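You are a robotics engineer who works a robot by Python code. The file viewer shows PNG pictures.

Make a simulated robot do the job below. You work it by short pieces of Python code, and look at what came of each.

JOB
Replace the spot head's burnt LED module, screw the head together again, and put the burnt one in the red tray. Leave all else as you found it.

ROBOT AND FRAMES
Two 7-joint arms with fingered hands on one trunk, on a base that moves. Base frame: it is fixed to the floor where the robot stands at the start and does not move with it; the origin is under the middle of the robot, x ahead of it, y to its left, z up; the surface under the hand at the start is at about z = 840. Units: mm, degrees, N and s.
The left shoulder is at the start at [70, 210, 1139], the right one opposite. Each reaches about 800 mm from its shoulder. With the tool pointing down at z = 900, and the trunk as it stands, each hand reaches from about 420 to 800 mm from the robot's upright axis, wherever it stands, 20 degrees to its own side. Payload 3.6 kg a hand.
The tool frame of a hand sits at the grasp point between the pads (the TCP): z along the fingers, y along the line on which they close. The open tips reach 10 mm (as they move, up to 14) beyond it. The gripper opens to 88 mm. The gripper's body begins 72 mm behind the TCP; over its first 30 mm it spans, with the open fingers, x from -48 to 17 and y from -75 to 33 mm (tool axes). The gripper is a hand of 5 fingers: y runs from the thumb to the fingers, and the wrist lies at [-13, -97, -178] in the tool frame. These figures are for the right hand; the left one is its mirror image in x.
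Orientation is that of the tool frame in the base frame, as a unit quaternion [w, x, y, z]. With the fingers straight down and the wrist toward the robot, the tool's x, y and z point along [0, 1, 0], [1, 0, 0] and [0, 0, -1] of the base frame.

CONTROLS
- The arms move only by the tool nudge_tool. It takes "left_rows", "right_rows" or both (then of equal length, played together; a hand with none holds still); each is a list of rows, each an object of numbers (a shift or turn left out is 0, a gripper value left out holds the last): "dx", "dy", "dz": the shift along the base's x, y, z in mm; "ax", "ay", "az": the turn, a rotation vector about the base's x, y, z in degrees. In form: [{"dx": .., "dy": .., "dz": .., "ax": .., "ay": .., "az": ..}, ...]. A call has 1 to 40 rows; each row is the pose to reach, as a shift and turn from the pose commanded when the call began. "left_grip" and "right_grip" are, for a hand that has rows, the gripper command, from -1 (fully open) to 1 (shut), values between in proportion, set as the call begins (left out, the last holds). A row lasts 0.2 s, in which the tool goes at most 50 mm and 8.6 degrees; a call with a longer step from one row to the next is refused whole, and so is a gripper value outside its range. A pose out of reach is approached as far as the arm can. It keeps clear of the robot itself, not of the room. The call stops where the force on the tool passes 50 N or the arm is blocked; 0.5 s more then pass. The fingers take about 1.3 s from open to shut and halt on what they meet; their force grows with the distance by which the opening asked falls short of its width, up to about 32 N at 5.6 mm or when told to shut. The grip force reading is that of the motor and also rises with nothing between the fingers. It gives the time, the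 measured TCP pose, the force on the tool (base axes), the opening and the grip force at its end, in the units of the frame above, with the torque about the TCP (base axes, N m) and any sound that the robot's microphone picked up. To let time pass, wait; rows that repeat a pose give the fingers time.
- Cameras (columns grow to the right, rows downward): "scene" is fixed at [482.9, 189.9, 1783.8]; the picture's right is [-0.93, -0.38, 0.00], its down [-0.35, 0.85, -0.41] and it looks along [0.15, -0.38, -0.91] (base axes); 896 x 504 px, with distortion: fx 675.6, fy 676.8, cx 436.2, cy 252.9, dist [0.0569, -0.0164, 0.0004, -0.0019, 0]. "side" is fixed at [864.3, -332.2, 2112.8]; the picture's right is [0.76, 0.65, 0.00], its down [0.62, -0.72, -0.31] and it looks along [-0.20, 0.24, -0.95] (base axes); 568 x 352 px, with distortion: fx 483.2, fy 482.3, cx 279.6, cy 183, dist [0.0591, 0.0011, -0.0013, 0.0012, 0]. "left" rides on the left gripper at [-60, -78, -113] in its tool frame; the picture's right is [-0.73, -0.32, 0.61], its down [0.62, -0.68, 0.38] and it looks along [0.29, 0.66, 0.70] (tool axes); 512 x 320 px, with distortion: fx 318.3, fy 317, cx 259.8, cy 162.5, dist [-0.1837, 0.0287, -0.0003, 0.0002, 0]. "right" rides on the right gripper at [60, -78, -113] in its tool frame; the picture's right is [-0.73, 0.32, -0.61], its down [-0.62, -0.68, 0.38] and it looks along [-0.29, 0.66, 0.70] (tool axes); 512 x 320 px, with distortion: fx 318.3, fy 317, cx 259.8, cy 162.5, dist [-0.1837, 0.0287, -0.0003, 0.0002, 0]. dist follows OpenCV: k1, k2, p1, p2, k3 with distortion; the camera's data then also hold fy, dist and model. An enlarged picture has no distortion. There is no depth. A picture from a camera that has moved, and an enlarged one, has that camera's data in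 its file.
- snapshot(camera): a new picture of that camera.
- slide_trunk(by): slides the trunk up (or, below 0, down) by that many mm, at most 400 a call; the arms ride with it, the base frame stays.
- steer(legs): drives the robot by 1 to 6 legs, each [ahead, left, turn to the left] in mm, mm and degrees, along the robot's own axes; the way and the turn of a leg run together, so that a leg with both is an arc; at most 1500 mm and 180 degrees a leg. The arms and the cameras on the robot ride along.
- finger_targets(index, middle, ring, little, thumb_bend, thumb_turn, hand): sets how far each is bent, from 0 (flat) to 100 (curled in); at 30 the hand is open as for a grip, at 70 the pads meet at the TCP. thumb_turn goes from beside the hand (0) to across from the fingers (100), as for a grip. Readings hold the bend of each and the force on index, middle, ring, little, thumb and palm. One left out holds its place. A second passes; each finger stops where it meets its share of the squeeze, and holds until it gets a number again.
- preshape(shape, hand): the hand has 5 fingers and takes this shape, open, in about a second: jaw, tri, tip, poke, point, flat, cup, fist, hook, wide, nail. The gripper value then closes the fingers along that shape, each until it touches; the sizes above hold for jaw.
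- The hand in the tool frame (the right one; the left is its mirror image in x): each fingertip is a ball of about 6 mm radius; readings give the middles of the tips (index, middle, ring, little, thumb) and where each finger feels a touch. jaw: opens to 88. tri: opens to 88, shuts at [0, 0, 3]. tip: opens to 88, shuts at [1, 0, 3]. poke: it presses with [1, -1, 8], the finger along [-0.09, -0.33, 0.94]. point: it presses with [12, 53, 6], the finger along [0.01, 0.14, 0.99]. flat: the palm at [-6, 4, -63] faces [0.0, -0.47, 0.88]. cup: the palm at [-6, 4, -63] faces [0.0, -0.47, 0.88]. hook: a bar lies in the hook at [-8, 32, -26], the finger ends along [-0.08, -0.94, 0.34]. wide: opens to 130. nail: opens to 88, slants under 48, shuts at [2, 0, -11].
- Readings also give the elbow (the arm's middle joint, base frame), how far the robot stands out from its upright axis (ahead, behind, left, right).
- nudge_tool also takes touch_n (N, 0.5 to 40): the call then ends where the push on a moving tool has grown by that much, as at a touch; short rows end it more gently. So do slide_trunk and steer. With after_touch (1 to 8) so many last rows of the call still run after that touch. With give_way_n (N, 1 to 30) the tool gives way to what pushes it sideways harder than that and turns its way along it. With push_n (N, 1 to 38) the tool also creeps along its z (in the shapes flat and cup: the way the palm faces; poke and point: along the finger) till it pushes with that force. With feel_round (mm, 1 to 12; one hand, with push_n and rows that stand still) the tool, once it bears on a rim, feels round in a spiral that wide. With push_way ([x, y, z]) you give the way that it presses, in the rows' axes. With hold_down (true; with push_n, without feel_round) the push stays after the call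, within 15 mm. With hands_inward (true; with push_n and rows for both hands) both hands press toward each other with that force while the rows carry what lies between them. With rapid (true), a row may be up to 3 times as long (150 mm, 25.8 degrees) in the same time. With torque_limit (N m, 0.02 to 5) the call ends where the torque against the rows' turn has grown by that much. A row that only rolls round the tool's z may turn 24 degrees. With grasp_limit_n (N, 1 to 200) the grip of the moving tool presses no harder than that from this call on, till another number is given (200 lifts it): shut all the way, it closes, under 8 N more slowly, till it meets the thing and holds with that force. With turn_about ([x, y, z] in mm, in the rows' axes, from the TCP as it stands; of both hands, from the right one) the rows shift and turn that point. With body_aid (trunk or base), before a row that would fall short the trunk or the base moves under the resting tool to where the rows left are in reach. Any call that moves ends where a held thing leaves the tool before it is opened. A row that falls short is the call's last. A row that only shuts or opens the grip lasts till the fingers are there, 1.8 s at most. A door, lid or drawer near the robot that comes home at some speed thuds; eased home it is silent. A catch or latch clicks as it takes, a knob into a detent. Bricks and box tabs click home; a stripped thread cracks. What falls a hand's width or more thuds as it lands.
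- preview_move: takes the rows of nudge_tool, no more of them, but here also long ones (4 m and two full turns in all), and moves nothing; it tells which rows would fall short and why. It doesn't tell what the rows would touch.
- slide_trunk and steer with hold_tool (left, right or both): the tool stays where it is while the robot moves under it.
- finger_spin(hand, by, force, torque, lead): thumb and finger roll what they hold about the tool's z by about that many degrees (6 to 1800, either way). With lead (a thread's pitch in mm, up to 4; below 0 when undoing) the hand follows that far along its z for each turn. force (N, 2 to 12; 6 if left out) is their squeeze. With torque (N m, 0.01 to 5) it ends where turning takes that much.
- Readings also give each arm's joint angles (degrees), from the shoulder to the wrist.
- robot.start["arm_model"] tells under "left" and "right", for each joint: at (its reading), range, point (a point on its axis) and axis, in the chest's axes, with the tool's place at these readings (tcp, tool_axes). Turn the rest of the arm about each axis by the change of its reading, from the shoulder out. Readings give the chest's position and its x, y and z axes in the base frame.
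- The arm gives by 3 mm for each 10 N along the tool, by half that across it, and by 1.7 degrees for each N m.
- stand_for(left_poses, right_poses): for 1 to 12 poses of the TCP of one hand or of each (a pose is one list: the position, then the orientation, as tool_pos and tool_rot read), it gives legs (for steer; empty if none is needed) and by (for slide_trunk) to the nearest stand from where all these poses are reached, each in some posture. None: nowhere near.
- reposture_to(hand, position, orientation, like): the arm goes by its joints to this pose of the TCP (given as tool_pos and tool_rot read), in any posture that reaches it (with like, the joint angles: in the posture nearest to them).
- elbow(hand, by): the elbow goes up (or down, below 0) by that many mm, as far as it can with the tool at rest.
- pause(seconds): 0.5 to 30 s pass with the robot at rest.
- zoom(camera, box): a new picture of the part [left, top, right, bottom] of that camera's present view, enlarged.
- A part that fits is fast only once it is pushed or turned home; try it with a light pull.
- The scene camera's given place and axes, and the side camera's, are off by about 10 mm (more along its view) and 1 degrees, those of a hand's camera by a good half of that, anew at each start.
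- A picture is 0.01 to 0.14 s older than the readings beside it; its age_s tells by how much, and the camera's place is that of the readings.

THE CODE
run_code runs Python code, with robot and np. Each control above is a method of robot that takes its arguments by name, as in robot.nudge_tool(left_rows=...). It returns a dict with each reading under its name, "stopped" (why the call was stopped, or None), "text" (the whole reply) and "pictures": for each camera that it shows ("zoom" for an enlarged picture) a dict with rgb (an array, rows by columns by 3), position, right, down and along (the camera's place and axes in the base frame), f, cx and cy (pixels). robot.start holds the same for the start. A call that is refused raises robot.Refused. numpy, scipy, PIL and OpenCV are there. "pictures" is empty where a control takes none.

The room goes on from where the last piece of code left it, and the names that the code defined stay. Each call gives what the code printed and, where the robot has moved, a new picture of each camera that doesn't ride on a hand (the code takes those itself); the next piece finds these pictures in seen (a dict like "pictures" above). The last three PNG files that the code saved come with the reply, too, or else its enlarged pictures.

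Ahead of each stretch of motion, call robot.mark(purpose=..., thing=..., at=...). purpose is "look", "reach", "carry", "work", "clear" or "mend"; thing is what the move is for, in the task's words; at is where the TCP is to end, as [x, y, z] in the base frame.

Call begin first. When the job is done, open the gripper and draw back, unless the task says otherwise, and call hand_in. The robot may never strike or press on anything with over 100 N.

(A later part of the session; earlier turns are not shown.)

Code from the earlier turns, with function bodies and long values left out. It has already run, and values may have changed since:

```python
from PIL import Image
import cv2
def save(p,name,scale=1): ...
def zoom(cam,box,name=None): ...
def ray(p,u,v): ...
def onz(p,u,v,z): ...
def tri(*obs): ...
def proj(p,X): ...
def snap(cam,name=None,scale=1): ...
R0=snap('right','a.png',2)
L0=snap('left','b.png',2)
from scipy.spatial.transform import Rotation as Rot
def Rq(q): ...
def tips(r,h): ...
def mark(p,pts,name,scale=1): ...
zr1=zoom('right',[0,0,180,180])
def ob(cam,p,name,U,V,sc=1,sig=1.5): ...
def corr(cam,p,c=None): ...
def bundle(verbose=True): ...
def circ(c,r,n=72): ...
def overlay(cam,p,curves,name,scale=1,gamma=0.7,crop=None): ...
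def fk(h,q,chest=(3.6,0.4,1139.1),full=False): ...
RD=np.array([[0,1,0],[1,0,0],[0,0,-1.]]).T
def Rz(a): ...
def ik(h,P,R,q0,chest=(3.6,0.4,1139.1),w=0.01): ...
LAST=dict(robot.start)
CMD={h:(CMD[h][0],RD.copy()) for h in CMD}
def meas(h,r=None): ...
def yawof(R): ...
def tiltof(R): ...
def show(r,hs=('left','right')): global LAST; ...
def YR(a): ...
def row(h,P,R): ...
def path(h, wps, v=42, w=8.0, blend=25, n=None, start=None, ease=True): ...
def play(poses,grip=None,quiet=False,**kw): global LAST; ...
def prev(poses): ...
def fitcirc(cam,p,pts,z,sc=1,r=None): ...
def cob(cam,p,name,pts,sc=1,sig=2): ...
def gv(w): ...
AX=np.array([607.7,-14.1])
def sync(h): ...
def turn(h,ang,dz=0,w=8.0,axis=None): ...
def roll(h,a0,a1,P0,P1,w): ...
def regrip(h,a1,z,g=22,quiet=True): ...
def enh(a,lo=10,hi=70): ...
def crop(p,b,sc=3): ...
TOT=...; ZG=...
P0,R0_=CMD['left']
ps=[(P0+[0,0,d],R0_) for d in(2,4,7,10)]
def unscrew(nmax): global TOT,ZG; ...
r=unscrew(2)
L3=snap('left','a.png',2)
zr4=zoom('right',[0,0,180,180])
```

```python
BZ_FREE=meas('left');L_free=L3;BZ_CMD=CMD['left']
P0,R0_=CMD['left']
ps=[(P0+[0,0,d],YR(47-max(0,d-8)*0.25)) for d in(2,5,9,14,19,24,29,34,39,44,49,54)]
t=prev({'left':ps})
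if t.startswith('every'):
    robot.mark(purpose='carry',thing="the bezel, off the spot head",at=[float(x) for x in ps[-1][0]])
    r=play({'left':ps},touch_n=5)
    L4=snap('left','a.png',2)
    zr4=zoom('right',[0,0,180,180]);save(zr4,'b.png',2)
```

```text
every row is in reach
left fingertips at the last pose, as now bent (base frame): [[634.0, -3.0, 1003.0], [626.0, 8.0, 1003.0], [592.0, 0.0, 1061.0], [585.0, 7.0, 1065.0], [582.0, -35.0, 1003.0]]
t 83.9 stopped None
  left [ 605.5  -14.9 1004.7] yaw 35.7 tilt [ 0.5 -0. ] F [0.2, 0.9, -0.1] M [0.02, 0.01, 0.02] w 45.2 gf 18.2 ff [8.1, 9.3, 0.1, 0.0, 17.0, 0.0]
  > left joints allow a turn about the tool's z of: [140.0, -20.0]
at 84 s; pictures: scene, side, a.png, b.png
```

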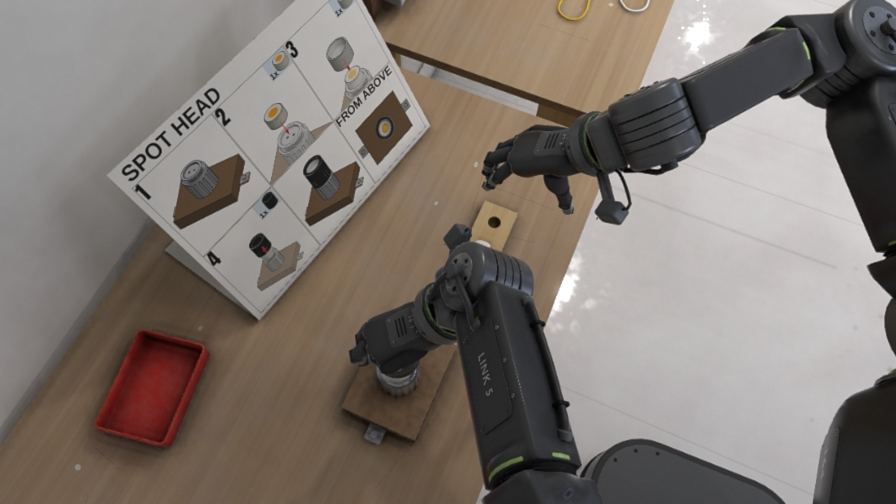

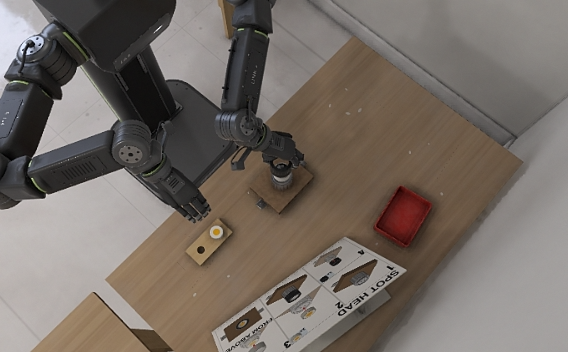

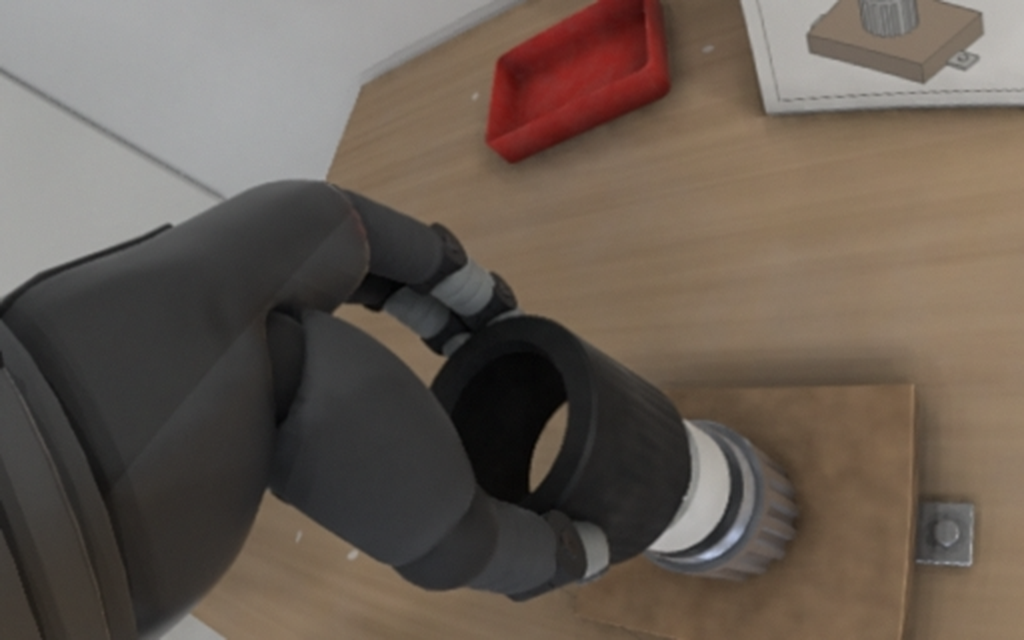

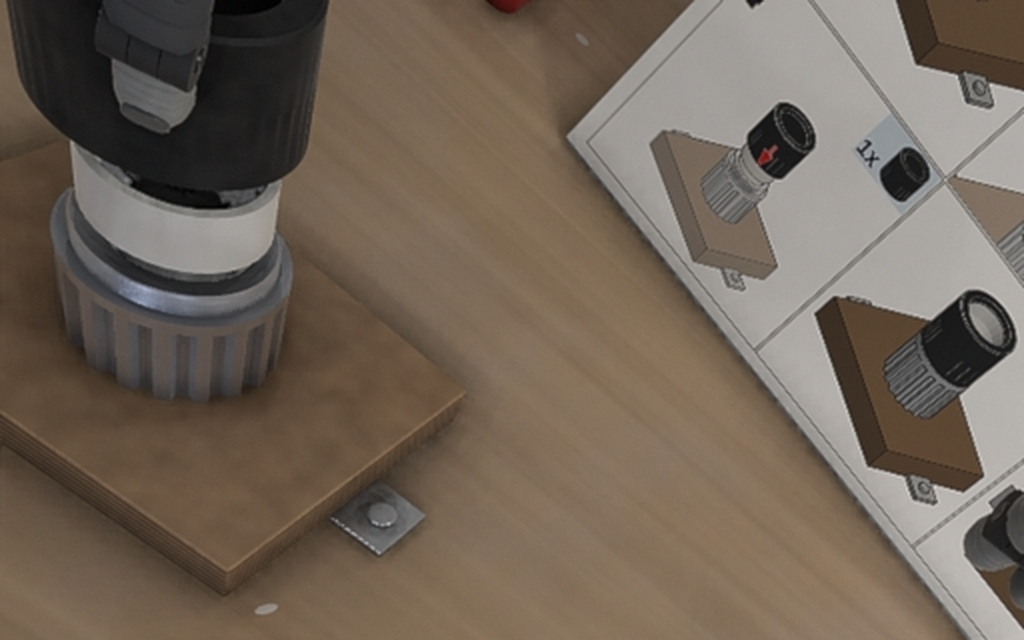

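```python
def pitchR(yaw,b): # fingers lean forward by b
    return Rz(yaw)@Rot.from_euler('y',-b,degrees=True).as_matrix()@RD
Pm,Rm=meas('left',LAST)
CAMT={}
def camtool(h,p,r):
    P,R=meas(h,r);return dict(position=R.T@(np.array(p['position'])-P),right=R.T@p['right'],down=R.T@p['down'],along=R.T@p['along'])
CAMT['left']=camtool('left',L0,robot.start);CAMT['right']=camtool('right',R0,robot.start)
def virt(h,P,R):
    c=CAMT[h];q={k:v for k,v in L0.items() if k!='rgb'}
    q['position']=P+R@c['position']
    for k in('right','down','along'): q[k]=R@c[k]
    return corr(h,q)
for yaw,b,P in [(-60,40,[575,170,930]),(-55,40,[560,165,930]),(-65,40,[590,175,930]),(-65,35,[590,175,920])]:
    R=pitchR(yaw,b);q=virt('left',np.array(P,float),R)
    print(yaw,b,'cam',q['position'],proj(q,[[607,-14,918],[607,-14,1000],[569,-234,870],[569,-234,980],[590,-120,1000]]).round().tolist())
    print(ik('left',np.array(P,float),R,np.array([93,14,-99,82,58,-71,77.])))
```

```text
-60 40 cam [452.  261.1 968.3] [[344.0, 108.0], [288.0, 44.0], [426.0, 57.0], [379.0, -1.0], [335.0, 11.0]]
(array([  91.5,   57.9, -117.4,   91. ,   22.3,   28.7,   58.9]), np.float64(0.005285889327085046))
-55 40 cam [429.5 245.1 968.3] [[344.0, 108.0], [288.0, 44.0], [437.0, 51.0], [388.0, -10.0], [340.0, 6.0]]
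(array([  87.8,   62.4, -112.2,   99.7,   25.9,   18.8,   53.7]), np.float64(0.004709261089165191))
-65 40 cam [475.4 276.5 968.3] [[344.0, 107.0], [289.0, 44.0], [415.0, 64.0], [369.0, 7.0], [330.0, 17.0]]
(array([  92.5,   53.1, -119.9,   81.3,   19.9,   38.8,   62.5]), np.float64(0.006068102767052626))
-65 35 cam [477.  273.  970.4] [[327.0, 88.0], [270.0, 23.0], [397.0, 43.0], [351.0, -15.0], [312.0, -5.0]]
(array([  96.7,   51. , -125.6,   81.6,   18.7,   36.7,   65.1]), np.float64(0.006036875726900492))
at 84 s; pictures: none, as the robot has not moved
```

```python
from scipy.spatial.transform import Slerp
def slerp(Ra,Rb,s): return (Rot.from_rotvec(Rot.from_matrix(Rb@Ra.T).as_rotvec()*s)*Rot.from_matrix(Ra)).as_matrix()
sync('left')
LP=(np.array([595,170,932.]),pitchR(-70,42))
Ra=CMD['left'][1]
ps=path('left',[([600,95,1012],slerp(Ra,LP[1],.55)),LP],blend=60)
t=prev({'left':ps});print(len(ps))
if t.startswith('every'):
    robot.mark(purpose='carry',thing="the bezel, held aside",at=[float(x) for x in LP[0]])
    r=play({'left':ps});print(r['left_joint angles'],r['left_elbow'])
    L5=snap('left','a.png',2)
    zh3=zoom('scene',[325,325,475,410],'b.png')
    zr5=zoom('right',[0,0,180,180]);save(zr5,'c.png',2)
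```

```text
every row is in reach
left fingertips at the last pose, as now bent (base frame): [[598.0, 145.0, 950.0], [611.0, 150.0, 950.0], [603.0, 214.0, 971.0], [611.0, 221.0, 974.0], [590.0, 191.0, 910.0]]
16
t 88.3 stopped None
  left [596.7 168.7 932.3] yaw -69.9 tilt [-39.5 -13.8] F [-0.4, 0.2, -1.1] M [0.0, -0.05, 0.0] w 44.1 gf 17.8 ff [8.0, 9.4, 0.0, 0.1, 17.5, 0.0]
  > left joints allow a turn about the tool's z of: [40.0, -210.0]
[90.2, 50.3, -116.0, 74.6, 15.4, 47.1, 66.6] [285.1, 427.5, 1121.6]
at 88 s; pictures: scene, side, a.png, b.png, c.png
```

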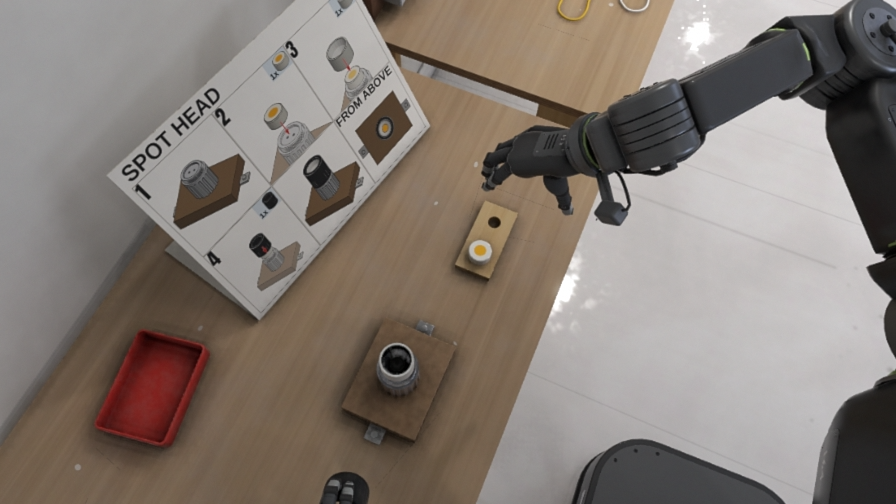

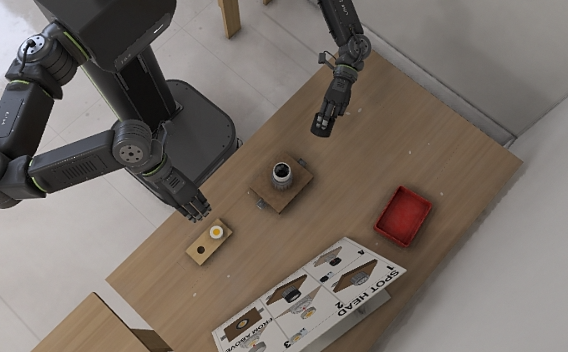

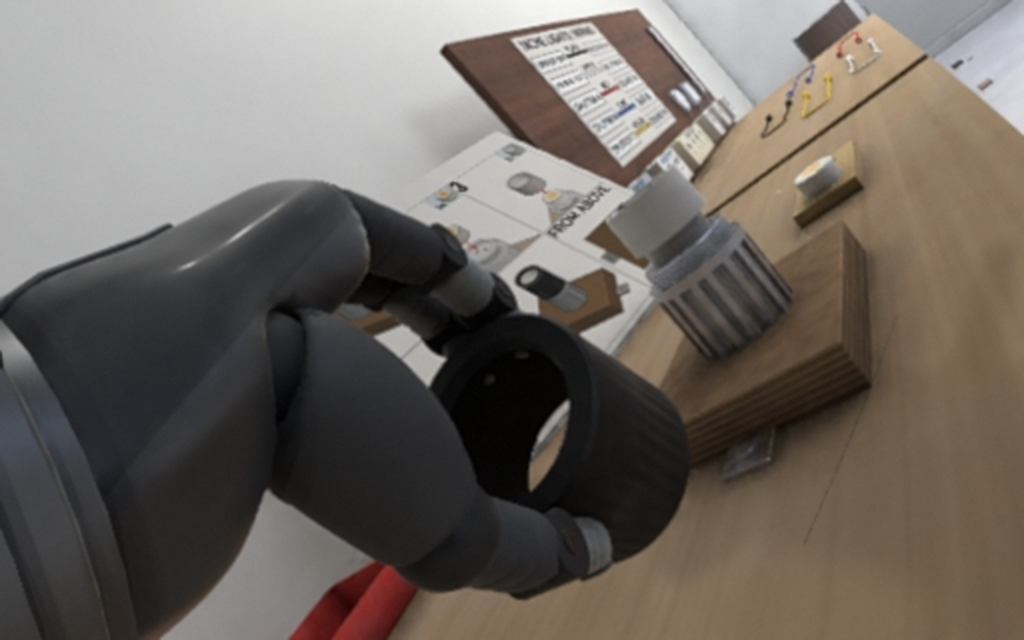

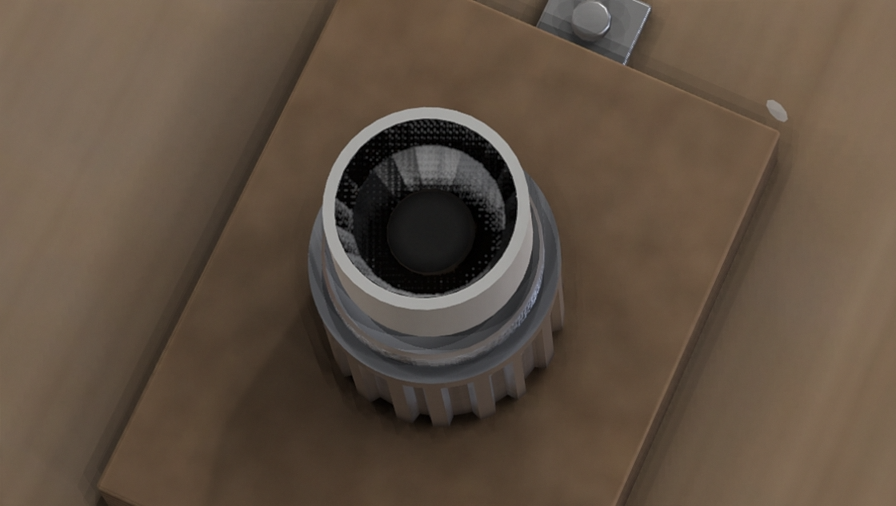

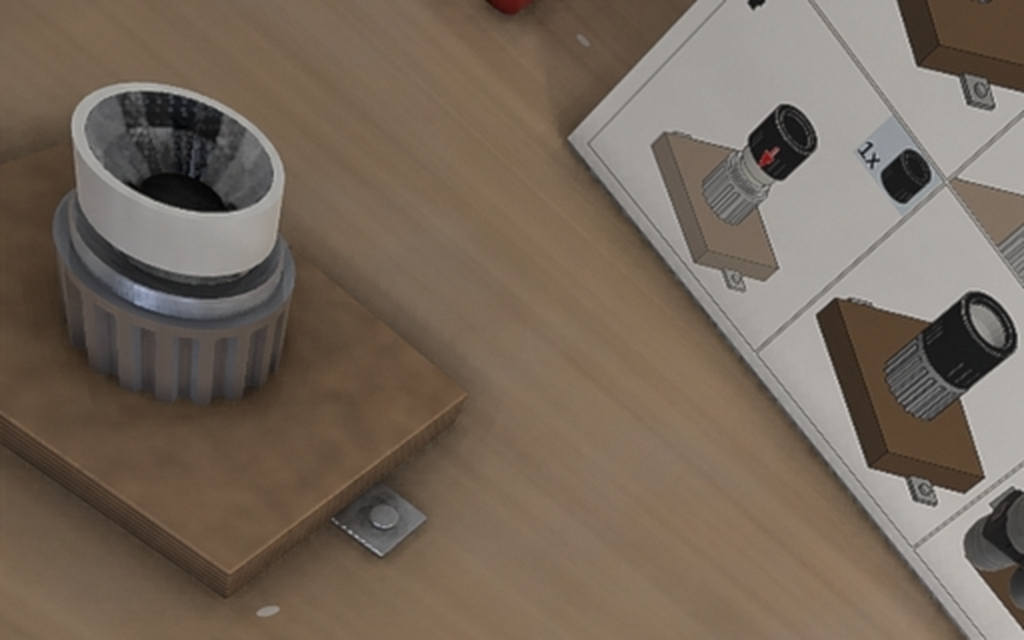

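```python
def zoom_at(cam,X,half_mm,pic):
    q=corr(cam,pic);u,v=proj(q,X)[0];d=np.linalg.norm(np.array(X)-q['position'])
    Hh,W=np.asarray(pic['rgb']).shape[:2]
    hv=max(half_mm/d*pic['f'],Hh/12);hu=hv*W/Hh
    b=[u-hu,v-hv,u+hu,v+hv]
    sx=max(0,-b[0])-max(0,b[2]-W);sy=max(0,-b[1])-max(0,b[3]-Hh)
    return zoom(cam,[int(round(b[0]+sx)),int(round(b[1]+sy)),int(round(b[2]+sx)),int(round(b[3]+sy))])
def level(cam,p,X,half=(45,45),s=9,name=None,grid=True,gamma=.8):
    q=corr(cam,p);X=np.array(X,float);d=X-q['position'];d[2]=0;d/=np.linalg.norm(d);e=np.array([d[1],-d[0],0])
    a=np.arange(-half[0]*s,half[0]*s)/s;b=np.arange(half[1]*s,-half[1]*s,-1)/s
    A,B=np.meshgrid(a,b);Pp=X+A[...,None]*e+B[...,None]*np.array([0,0,1.])
    uv=proj(q,Pp.reshape(-1,3)).reshape(A.shape+(2,)).astype(np.float32)
    im=cv2.remap((255*(np.asarray(p['rgb'])/255.)**gamma).astype(np.uint8),uv[...,0],uv[...,1],cv2.INTER_CUBIC)
    if grid:
        for z in range(int(np.ceil((X[2]-half[1])/5)*5),int(X[2]+half[1]),5):
            y=int(round((X[2]+half[1]-z)*s));cv2.line(im,(0,y),(12,y),(0,255,0),1);cv2.line(im,(im.shape[1]-12,y),(im.shape[1],y),(0,255,0),1)
            cv2.putText(im,str(z),(14,y+4),0,.4,(0,255,0),1)
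        for t in range(-int(half[0]/5)*5,int(half[0])+1,5):
            x=int(round((t+half[0])*s));cv2.line(im,(x,0),(x,12),(0,255,0),1);cv2.putText(im,str(t),(x-8,24),0,.4,(0,255,0),1)
    if name: Image.fromarray(im).save(name)
    return im
def topview(cam,p,X,half=30,s=12,name=None,gamma=.8):
    q=corr(cam,p);X=np.array(X,float);a=np.arange(half*s,-half*s,-1)/s
    Yy,Xx=np.meshgrid(a,a);Pp=X+np.stack([Xx,Yy,0*Xx],-1) # up=+x, left=+y
    uv=proj(q,Pp.reshape(-1,3)).reshape(Xx.shape+(2,)).astype(np.float32)
    im=cv2.remap((255*(np.asarray(p['rgb'])/255.)**gamma).astype(np.uint8),uv[...,0],uv[...,1],cv2.INTER_CUBIC)
    cv2.drawMarker(im,(half*s,half*s),(0,255,0),cv2.MARKER_CROSS,10,1)
    if name: Image.fromarray(im).save(name)
    return im
zl5=zoom_at('left',[607.7,-14.1,925],48,L5)
level('left',zl5,[607.7,-14.1,925],name='a.png')
zl6=zoom_at('left',[568,-250,865],50,L5)
level('left',zl6,[569,-233.6,865],half=(45,30),name='b.png')
print(corr('left',zl5)['position'])
```

```text
[493.2 283.1 965.6]
at 88 s; pictures: a.png, b.png
```

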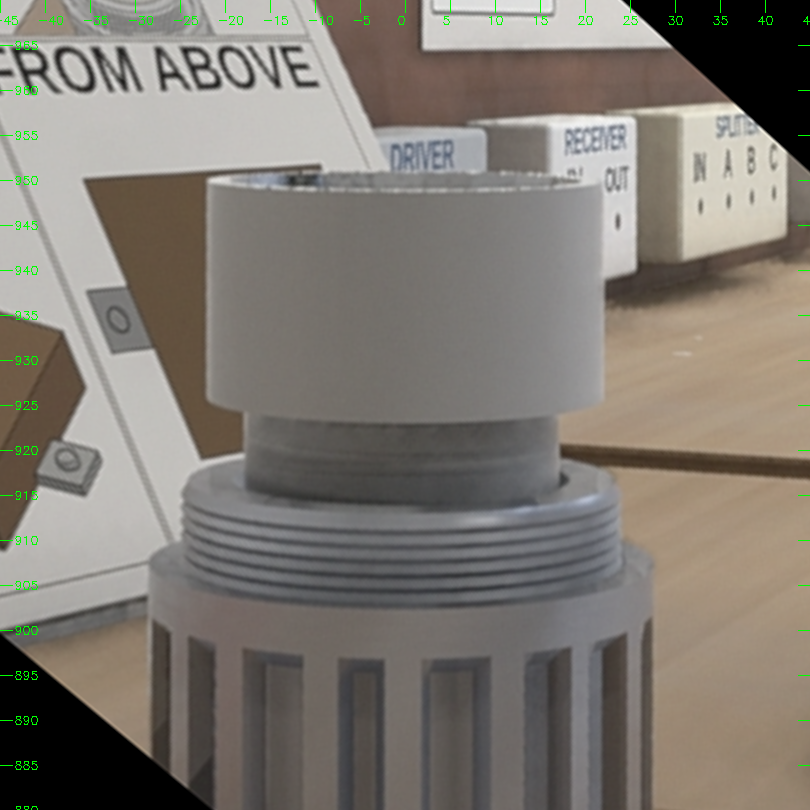

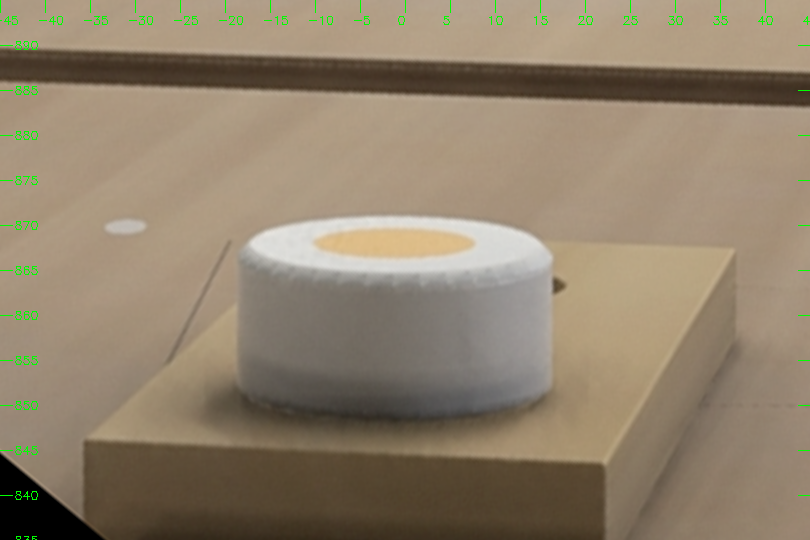

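```python
sync('right')
ps=path('right',[([AX[0],AX[1],1010],YR(12)),([AX[0],AX[1],975],YR(12))],v=40,blend=40)
t=prev({'right':ps})
if t.startswith('every'):
    robot.mark(purpose='reach',thing="the reflector",at=[607.7,-14.1,941.])
    r=show(robot.preshape(shape='tri',hand='right'),('right',))
    r=play({'right':ps},grip={'right':gv(62)});print(r['right_fingertips'],r['right_joint angles'])
    R2=snap('right','a.png',2)
    zr6=zoom_at('right',[AX[0],AX[1],940],45,R2)
    overlay('right',zr6,[circ([AX[0],AX[1],950],22),circ([AX[0],AX[1],926],22),circ([AX[0],AX[1],907.5],28)],'b.png',2)
```

```text
every row is in reach
right fingertips at the last pose, as now bent (base frame): [[653.0, 1.0, 973.0], [657.0, -12.0, 972.0], [660.0, -26.0, 975.0], [661.0, -39.0, 991.0], [558.0, -24.0, 974.0]]
t 89.2 stopped None
  right [ 520.7 -227.5 1078.8] yaw 0.0 tilt [0.  0.2] F [0.7, -0.3, -0.7] M [0.03, 0.02, 0.0] w 86.1 gf 0.0 ff [0.0, 0.0, 0.1, 0.0, 0.0, 0.0]
t 92.4 stopped None
  right [606.6 -13.7 976.5] yaw 11.9 tilt [0.2 0. ] F [0.8, -0.8, 0.4] M [-0.03, 0.0, 0.03] w 61.1 gf 0.0 ff [0.0, 0.1, 0.0, 0.0, 0.0, 0.0]
  > right joints allow a turn about the tool's z of: [70.0, -30.0]
[[6.7, 37.5, 2.9], [-7.8, 37.8, 2.6], [-21.5, -6.6, -45.8], [-31.0, -7.7, -51.0], [-0.4, -38.2, 2.9]] [103.4, 21.4, -104.6, 88.5, -110.5, 60.6, -116.0]
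at 92 s; pictures: scene, side, a.png, b.png
```

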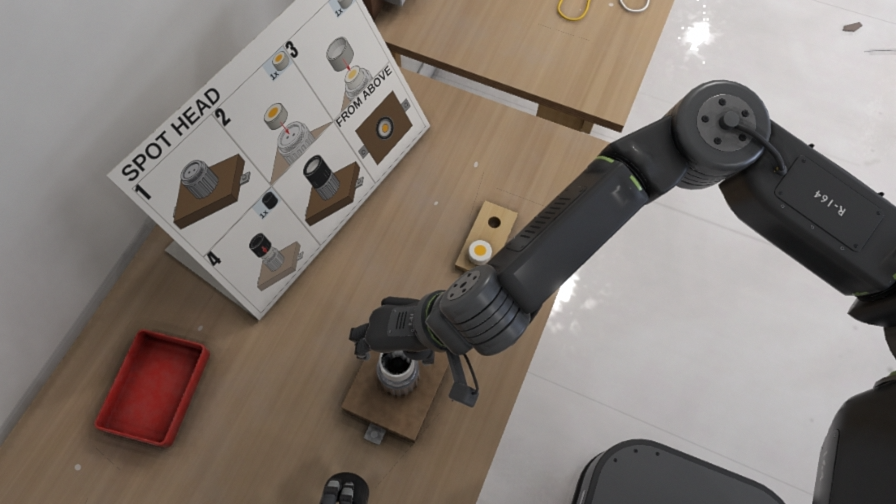

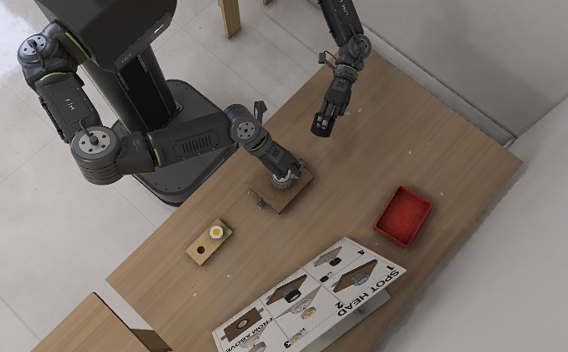

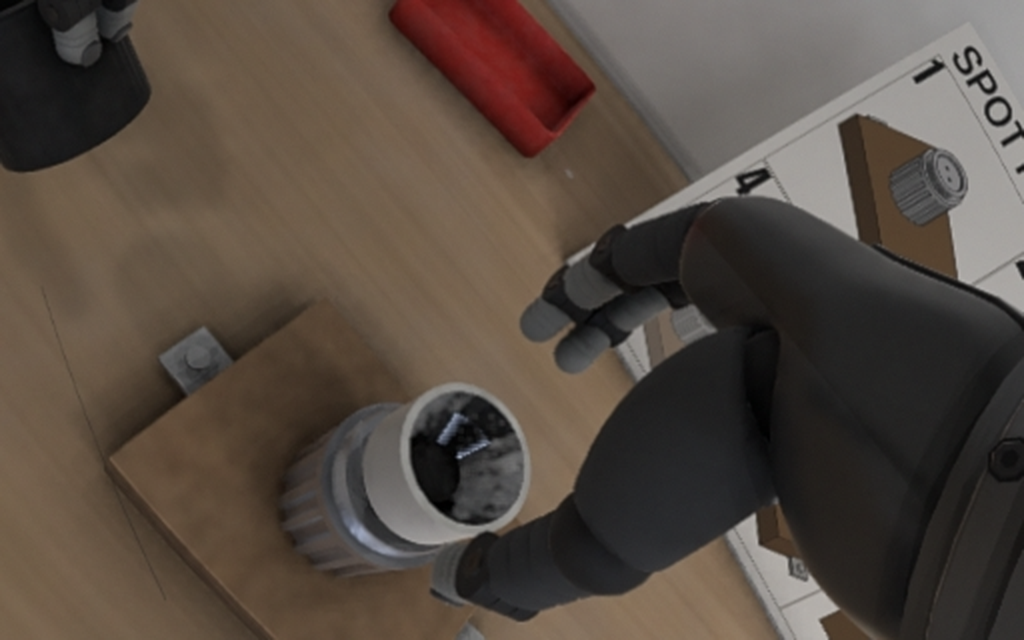

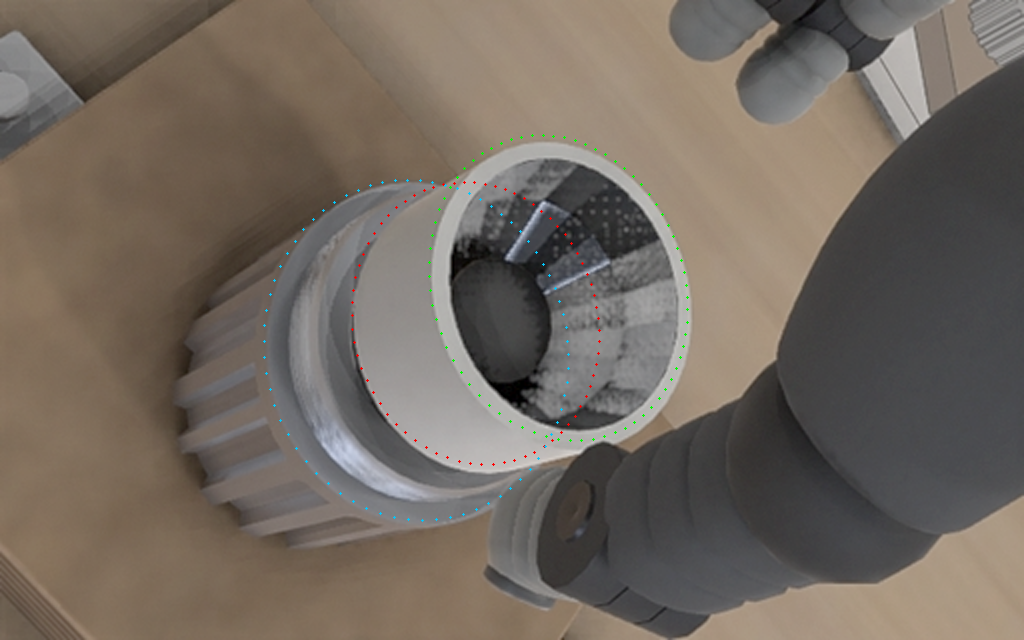

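```python
sync('right')
r=play({'right':path('right',[([607.2,-14.2,941],YR(12))],v=14)},touch_n=5)
if not r['stopped']:
    r=play({'right':[CMD['right']]},grip={'right':1},grasp_limit_n=8);print(r['right_fingertips'])
    RF_GRIP=meas('right');RF_CMD=CMD['right']
    R3=snap('right');zr_rf=zoom('right',[150,130,350,290]);save(zr_rf,'a.png',2)
    L6=snap('left');zl_rf=zoom_at('left',[607.7,-14.1,935],48,L6);level('left',zl_rf,[607.7,-14.1,935],name='b.png')
```

```text
t 94.4 stopped None
  right [605.8 -14.6 940.4] yaw 11.9 tilt [0.2 0. ] F [-0.2, -0.6, 0.3] M [0.0, 0.01, 0.0] w 61.1 gf 0.0 ff [0.1, 0.1, 0.0, 0.1, 0.0, 0.0]
  > right joints allow a turn about the tool's z of: [80.0, -30.0]
t 96.3 stopped None
  right [606.2 -14.6 940.3] yaw 11.9 tilt [0.2 0. ] F [1.8, -0.6, 0.4] M [0.0, -0.03, 0.01] w 37.5 gf 6.3 ff [3.1, 3.3, 0.0, 0.0, 5.2, 0.1]
  > right joints allow a turn about the tool's z of: [80.0, -30.0]
[[6.5, 24.6, 3.2], [-7.6, 24.0, 3.5], [-21.7, -5.4, -49.9], [-29.9, -6.8, -54.8], [-0.5, -25.7, 3.0]]
at 96 s; pictures: scene, side, a.png, b.png
```

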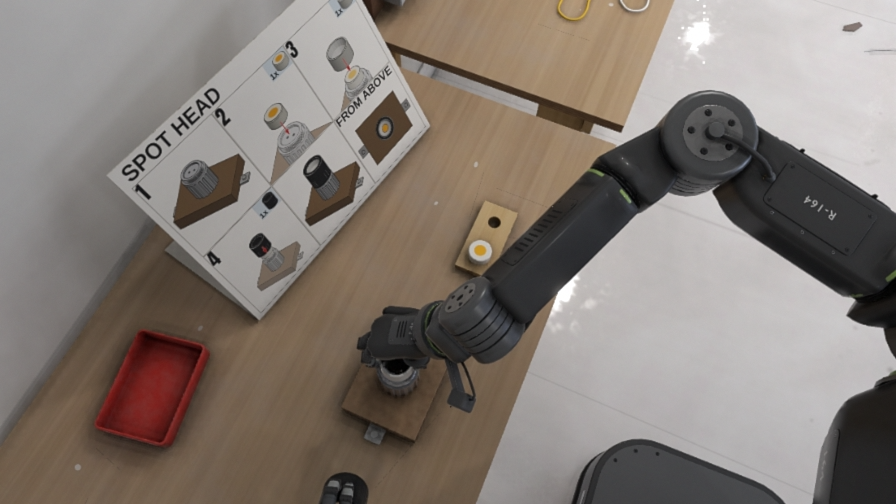

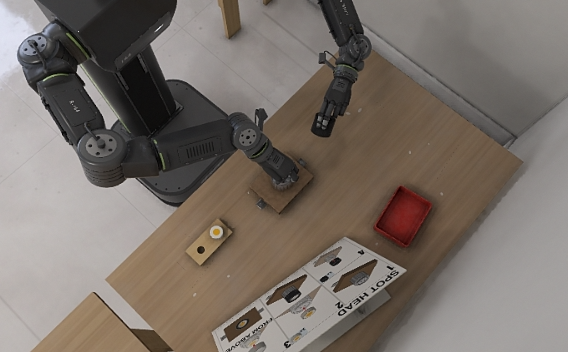

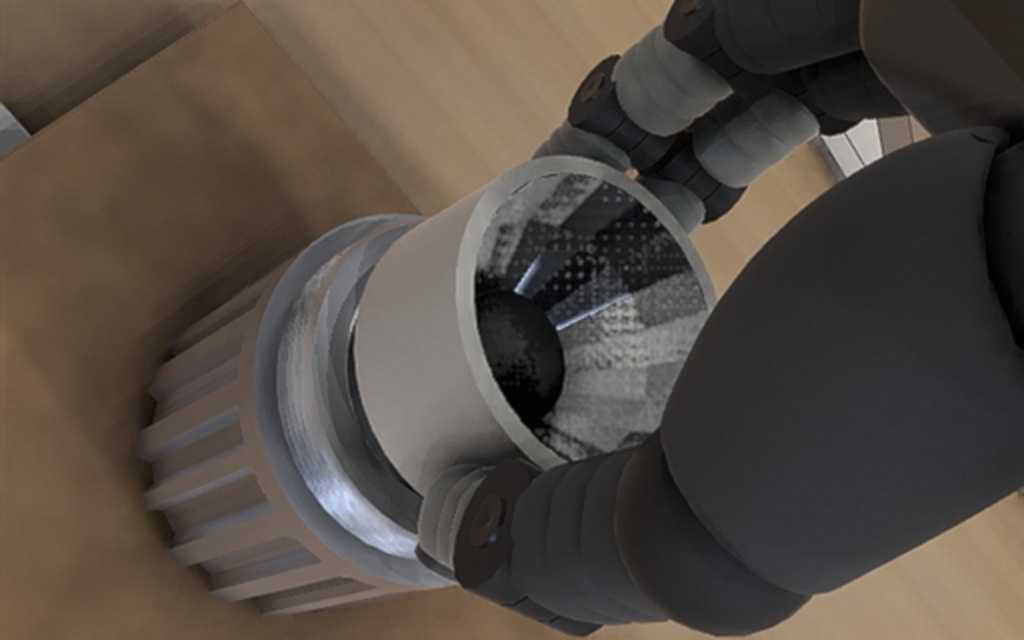

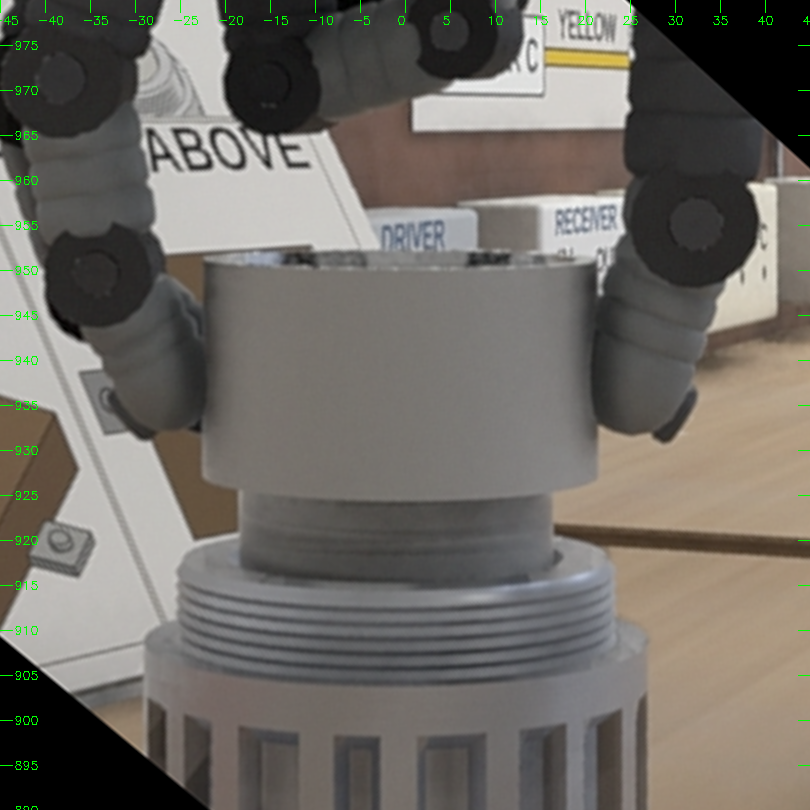

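```python
P0,R0_=CMD['right']
RFP=np.array([665.,-160.])
robot.mark(purpose='carry',thing="the reflector, set aside on the table",at=[665.,-160.,855.])
r=play({'right':[(P0+[0,0,d],R0_) for d in(2,6,11)]},touch_n=5)
if not r['stopped']:
    ps=path('right',[(P0+[0,0,35],R0_),([RFP[0],RFP[1],945],YR(5)),([RFP[0],RFP[1],866],YR(5))],v=36,blend=22)
    r=play({'right':ps})
    if not r['stopped']:
        P1,R1_=CMD['right']
        r=play({'right':[(P1+[0,0,-d],R1_) for d in(3,6,8,10,12,14,16)]},touch_n=2)
    R4=snap('right','a.png',2)
    zh4=zoom('scene',[325,325,475,410],'b.png')
    L7=snap('left');zl7=zoom_at('left',[607.7,-14.1,925],48,L7);level('left',zl7,[607.7,-14.1,925],name='c.png')
```

```text
t 97.6 stopped None
  right [607.7 -13.6 949.5] yaw 11.9 tilt [0.2 0. ] F [-0.1, 0.3, -0.2] M [0.0, 0.01, -0.02] w 37.3 gf 7.7 ff [3.3, 3.2, 0.0, 0.0, 6.7, 0.1]
  > right joints allow a turn about the tool's z of: [80.0, -30.0]
t 100.3 stopped None
  right [ 663.9 -161.8  863.2] yaw 4.9 tilt [-0.1 -0.2] F [0.2, -0.1, 0.1] M [0.01, -0.01, 0.02] w 36.5 gf 7.9 ff [3.8, 3.6, 0.0, 0.0, 7.4, 0.0]
  > right joints allow a turn about the tool's z of: [80.0, -20.0]
t 102.2 stopped stopped in row 7 (right hand): the force on the tool changed by as much as was asked; the commanded pose now lies on the row's line, as far along as the tool got
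  right [ 665.  -160.3  853.8] yaw 4.9 tilt [-0.1 -0.2] F [-0.4, -0.3, 0.2] M [0.0, 0.02, 0.01] w 36.6 gf 8.1 ff [3.9, 3.5, 0.0, 0.1, 7.3, 0.0]
  > right joints allow a turn about the tool's z of: [80.0, -20.0]
  > stopped in row 7 (right hand): the force on the tool changed by as much as was asked; the commanded pose now lies on the row's line, as far along as the tool got
at 102 s; pictures: scene, side, a.png, b.png, c.png
```

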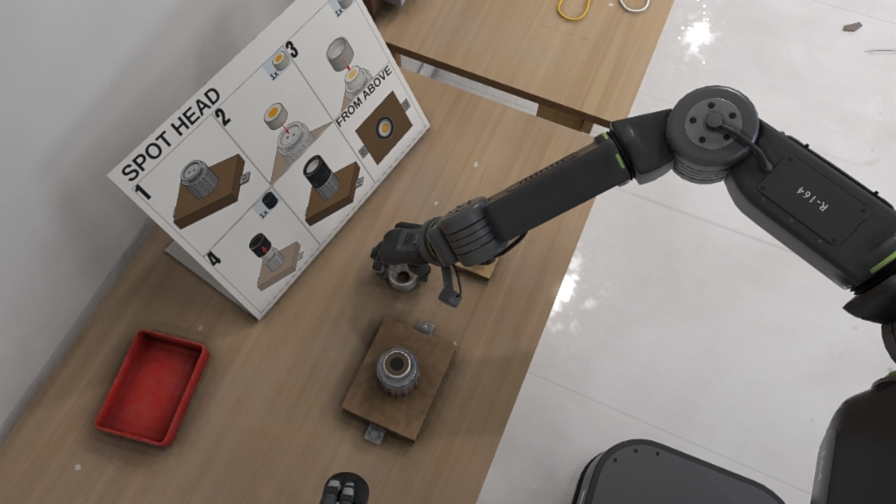

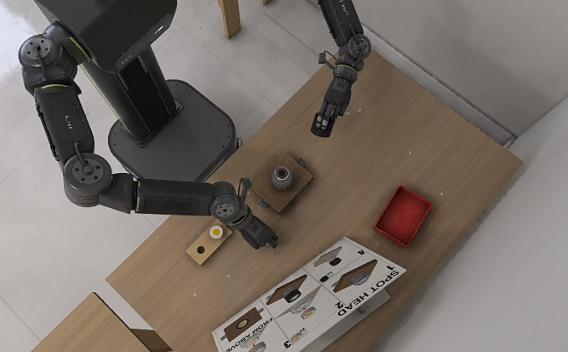

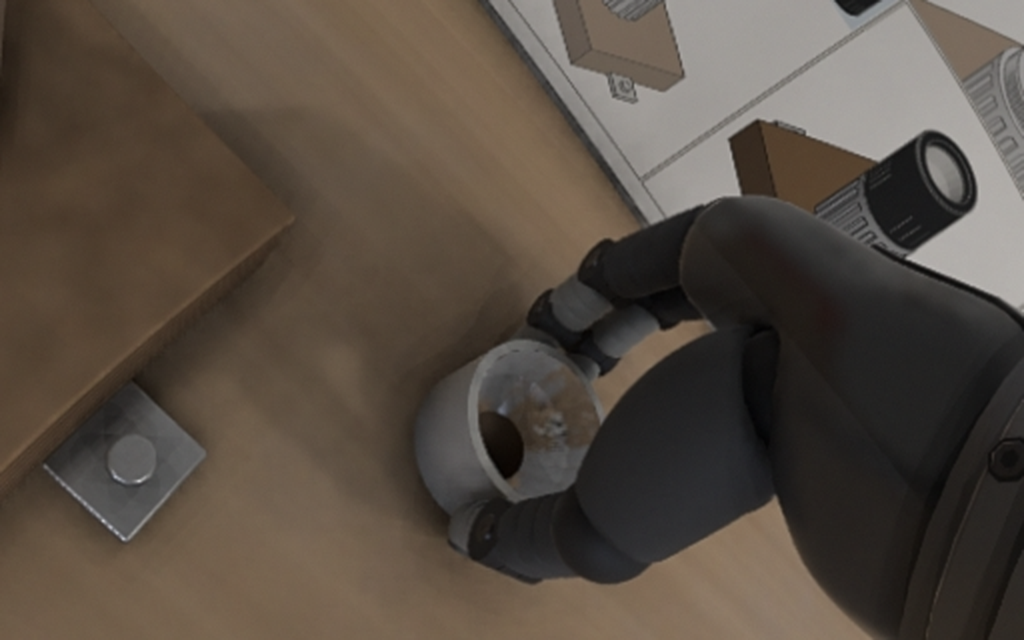

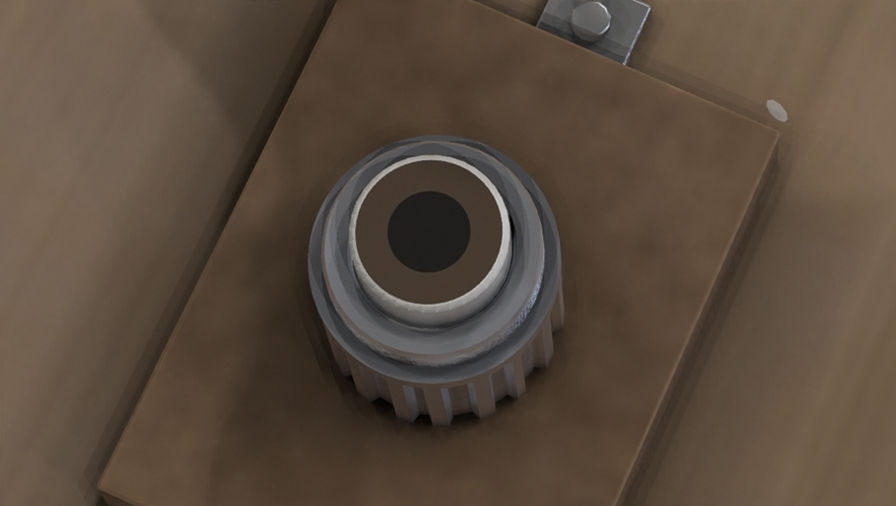

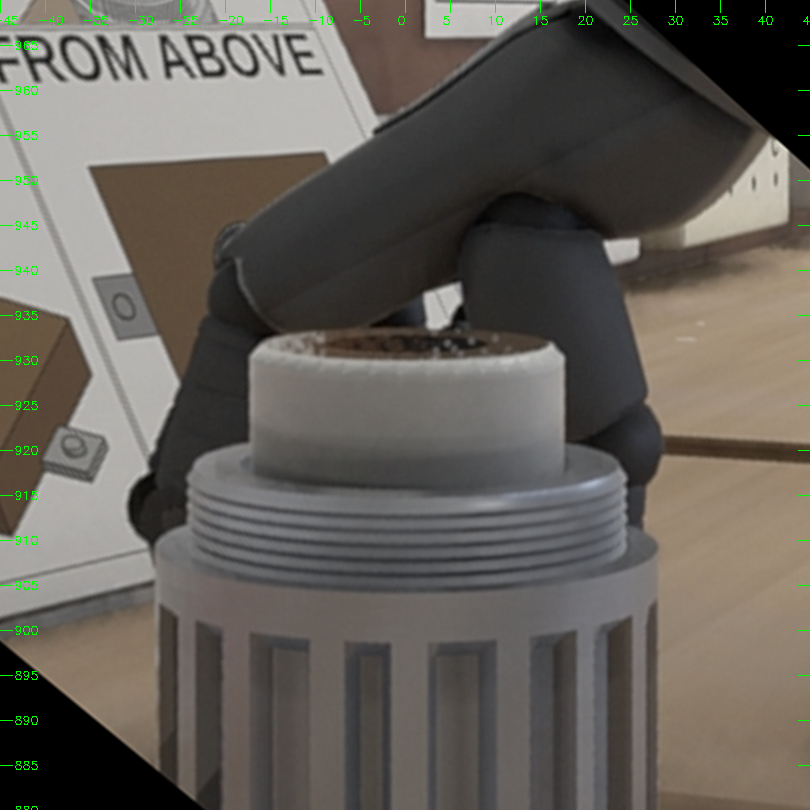

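```python
RF_SET=meas('right');P0,R0_=CMD['right']
robot.mark(purpose='clear',thing="the reflector",at=[665.,-160.,900.])
r=play({'right':[CMD['right']]},grip={'right':gv(55)},quiet=True)
robot.mark(purpose='reach',thing="the burnt LED module",at=[607.7,-14.1,928.])
ps=path('right',[(P0+[0,0,60],R0_),([630,-75,968],YR(0)),([AX[0],AX[1],968],YR(0)),([AX[0],AX[1],942],YR(0))],v=36,blend=18)
r=play({'right':ps})
r=play({'right':path('right',[([AX[0],AX[1],928.5],YR(0))],v=7)},touch_n=3)
L8=snap('left');zl8=zoom_at('left',[607.7,-14.1,925],48,L8);level('left',zl8,[607.7,-14.1,925],name='a.png')
zr8=zoom('right',[150,130,350,290])
overlay('right',zr8,[circ([AX[0],AX[1],930.3],16),circ([AX[0],AX[1],916.5],17.5),circ([AX[0],AX[1],907.5],28)],'b.png',2)
print(r['right_fingertips'])
```

```text
t 106.4 stopped None
  right [606.9 -15.1 941.4] yaw 0.3 tilt [0.1 0.2] F [0.4, 0.0, 0.3] M [0.0, 0.02, -0.05] w 55.9 gf 0.1 ff [0.0, 0.0, 0.1, 0.0, 0.1, 0.0]
  > right joints allow a turn about the tool's z of: [60.0, -40.0]
t 107.7 stopped None
  right [607.  -14.1 927.9] yaw 0.3 tilt [-0.   0.3] F [0.0, -0.5, 0.1] M [-0.01, 0.02, 0.02] w 55.9 gf 0.1 ff [0.0, 0.0, 0.0, 0.0, 0.0, 0.0]
  > right joints allow a turn about the tool's z of: [70.0, -40.0]
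[[6.9, 32.7, 3.2], [-8.3, 33.6, 4.6], [-21.0, -6.5, -46.9], [-29.2, -7.5, -52.1], [0.0, -34.3, 2.6]]
at 108 s; pictures: scene, side, a.png, b.png
```

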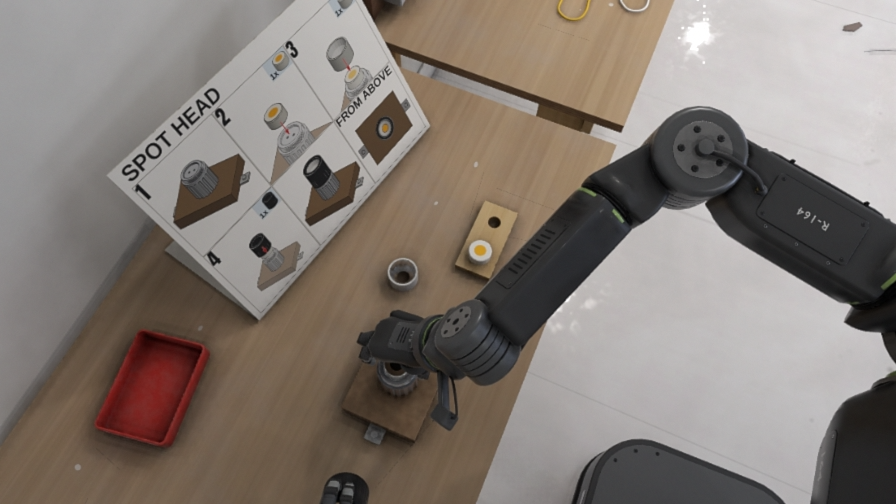

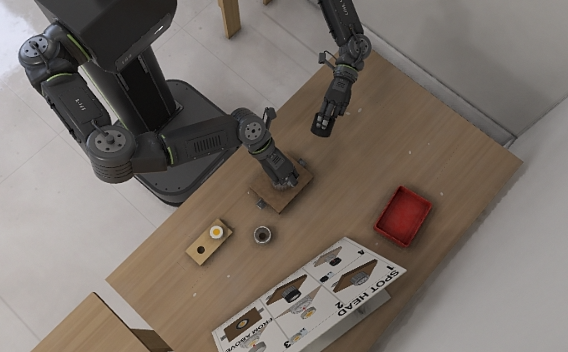

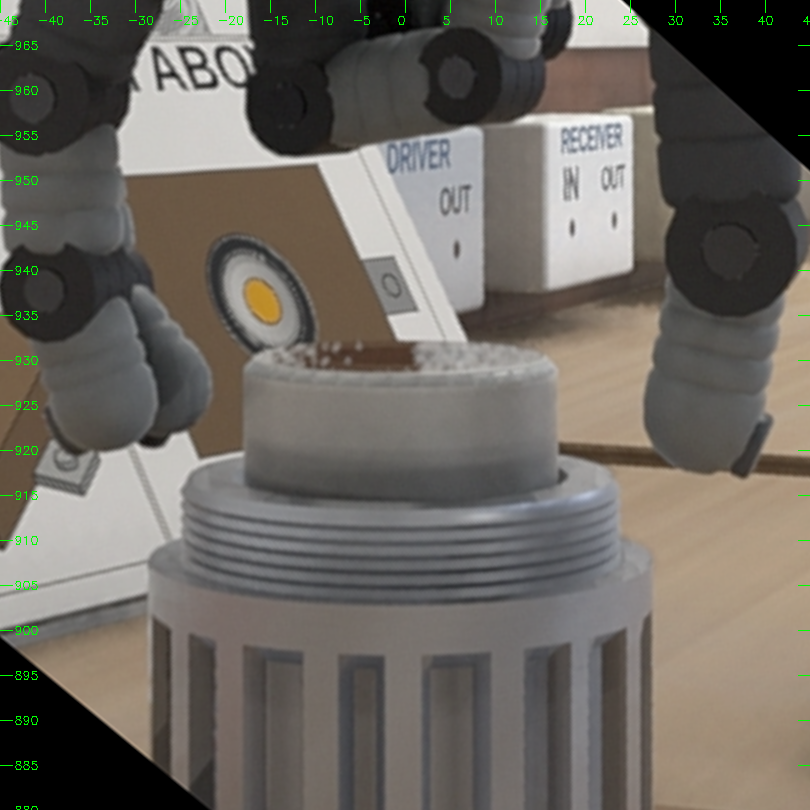

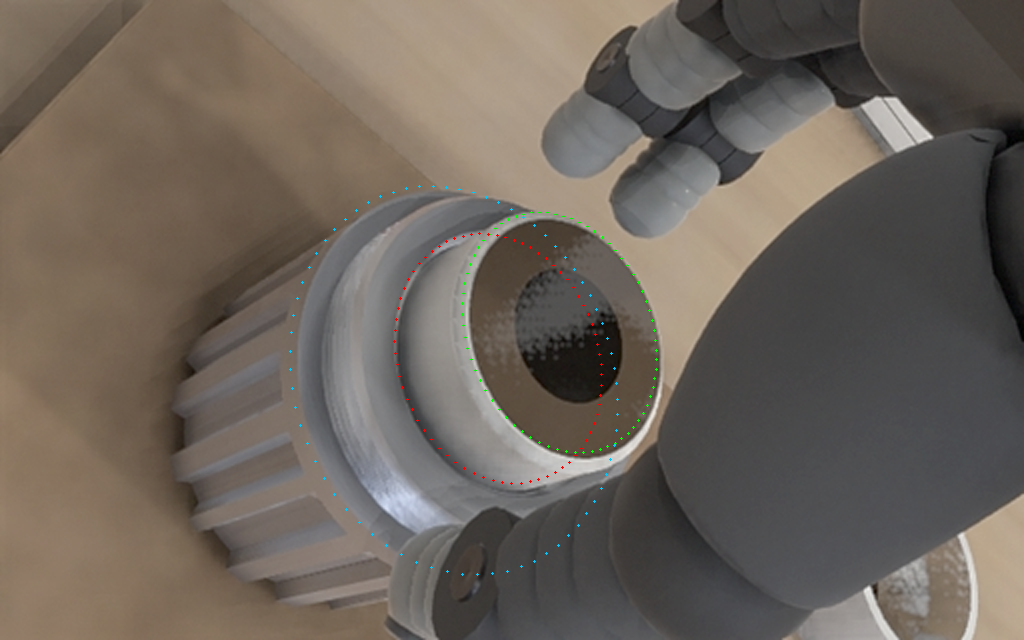

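```python
r=play({'right':[CMD['right']]},grip={'right':1},grasp_limit_n=20);print(r['right_fingertips'])
MD_GRIP=meas('right');MD_CMD=CMD['right']
zr_md=zoom('right',[150,130,350,290]);save(zr_md,'b.png',2)
P0,R0_=CMD['right']
robot.mark(purpose='work',thing="pull the burnt LED module out",at=[607.7,-14.1,952.])
r=play({'right':[(P0+[0,0,d],R0_) for d in(1.5,3,5,7,9,12,15,19,24)]},touch_n=18);print(r['right_fingertips'])
L9=snap('left');zl9=zoom_at('left',[607.7,-14.1,930],40,L9);level('left',zl9,[607.7,-14.1,930],half=(35,35),s=12,name='a.png')
zr9=zoom('right',[150,130,350,290]);save(zr9,'c.png',2)
```

```text
t 110.0 stopped None
  right [607.5 -14.2 927.6] yaw 0.4 tilt [-0.1  0.2] F [1.4, 0.4, -1.2] M [-0.01, -0.03, 0.04] w 23.5 gf 20.4 ff [8.7, 10.9, 0.0, 0.0, 18.2, 0.1]
  > right joints allow a turn about the tool's z of: [70.0, -40.0]
[[8.6, 19.2, 3.0], [-7.7, 18.1, 4.8], [-21.0, -6.2, -51.9], [-29.8, -7.4, -56.7], [-0.3, -21.3, 3.0]]
t 112.3 stopped None
  right [608.3 -13.8 951.3] yaw 0.3 tilt [-0.   0.2] F [0.0, 0.2, 0.4] M [-0.02, -0.01, 0.01] w 23.1 gf 20.1 ff [9.3, 10.5, 0.0, 0.1, 19.2, 0.1]
  > right joints allow a turn about the tool's z of: [60.0, -40.0]
  > heard: pop
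[[7.1, 18.3, 2.4], [-8.3, 17.6, 3.6], [-20.4, -5.5, -54.1], [-31.0, -5.5, -58.5], [0.9, -22.4, 3.0]]
at 112 s; pictures: scene, side, b.png, a.png, c.png
```

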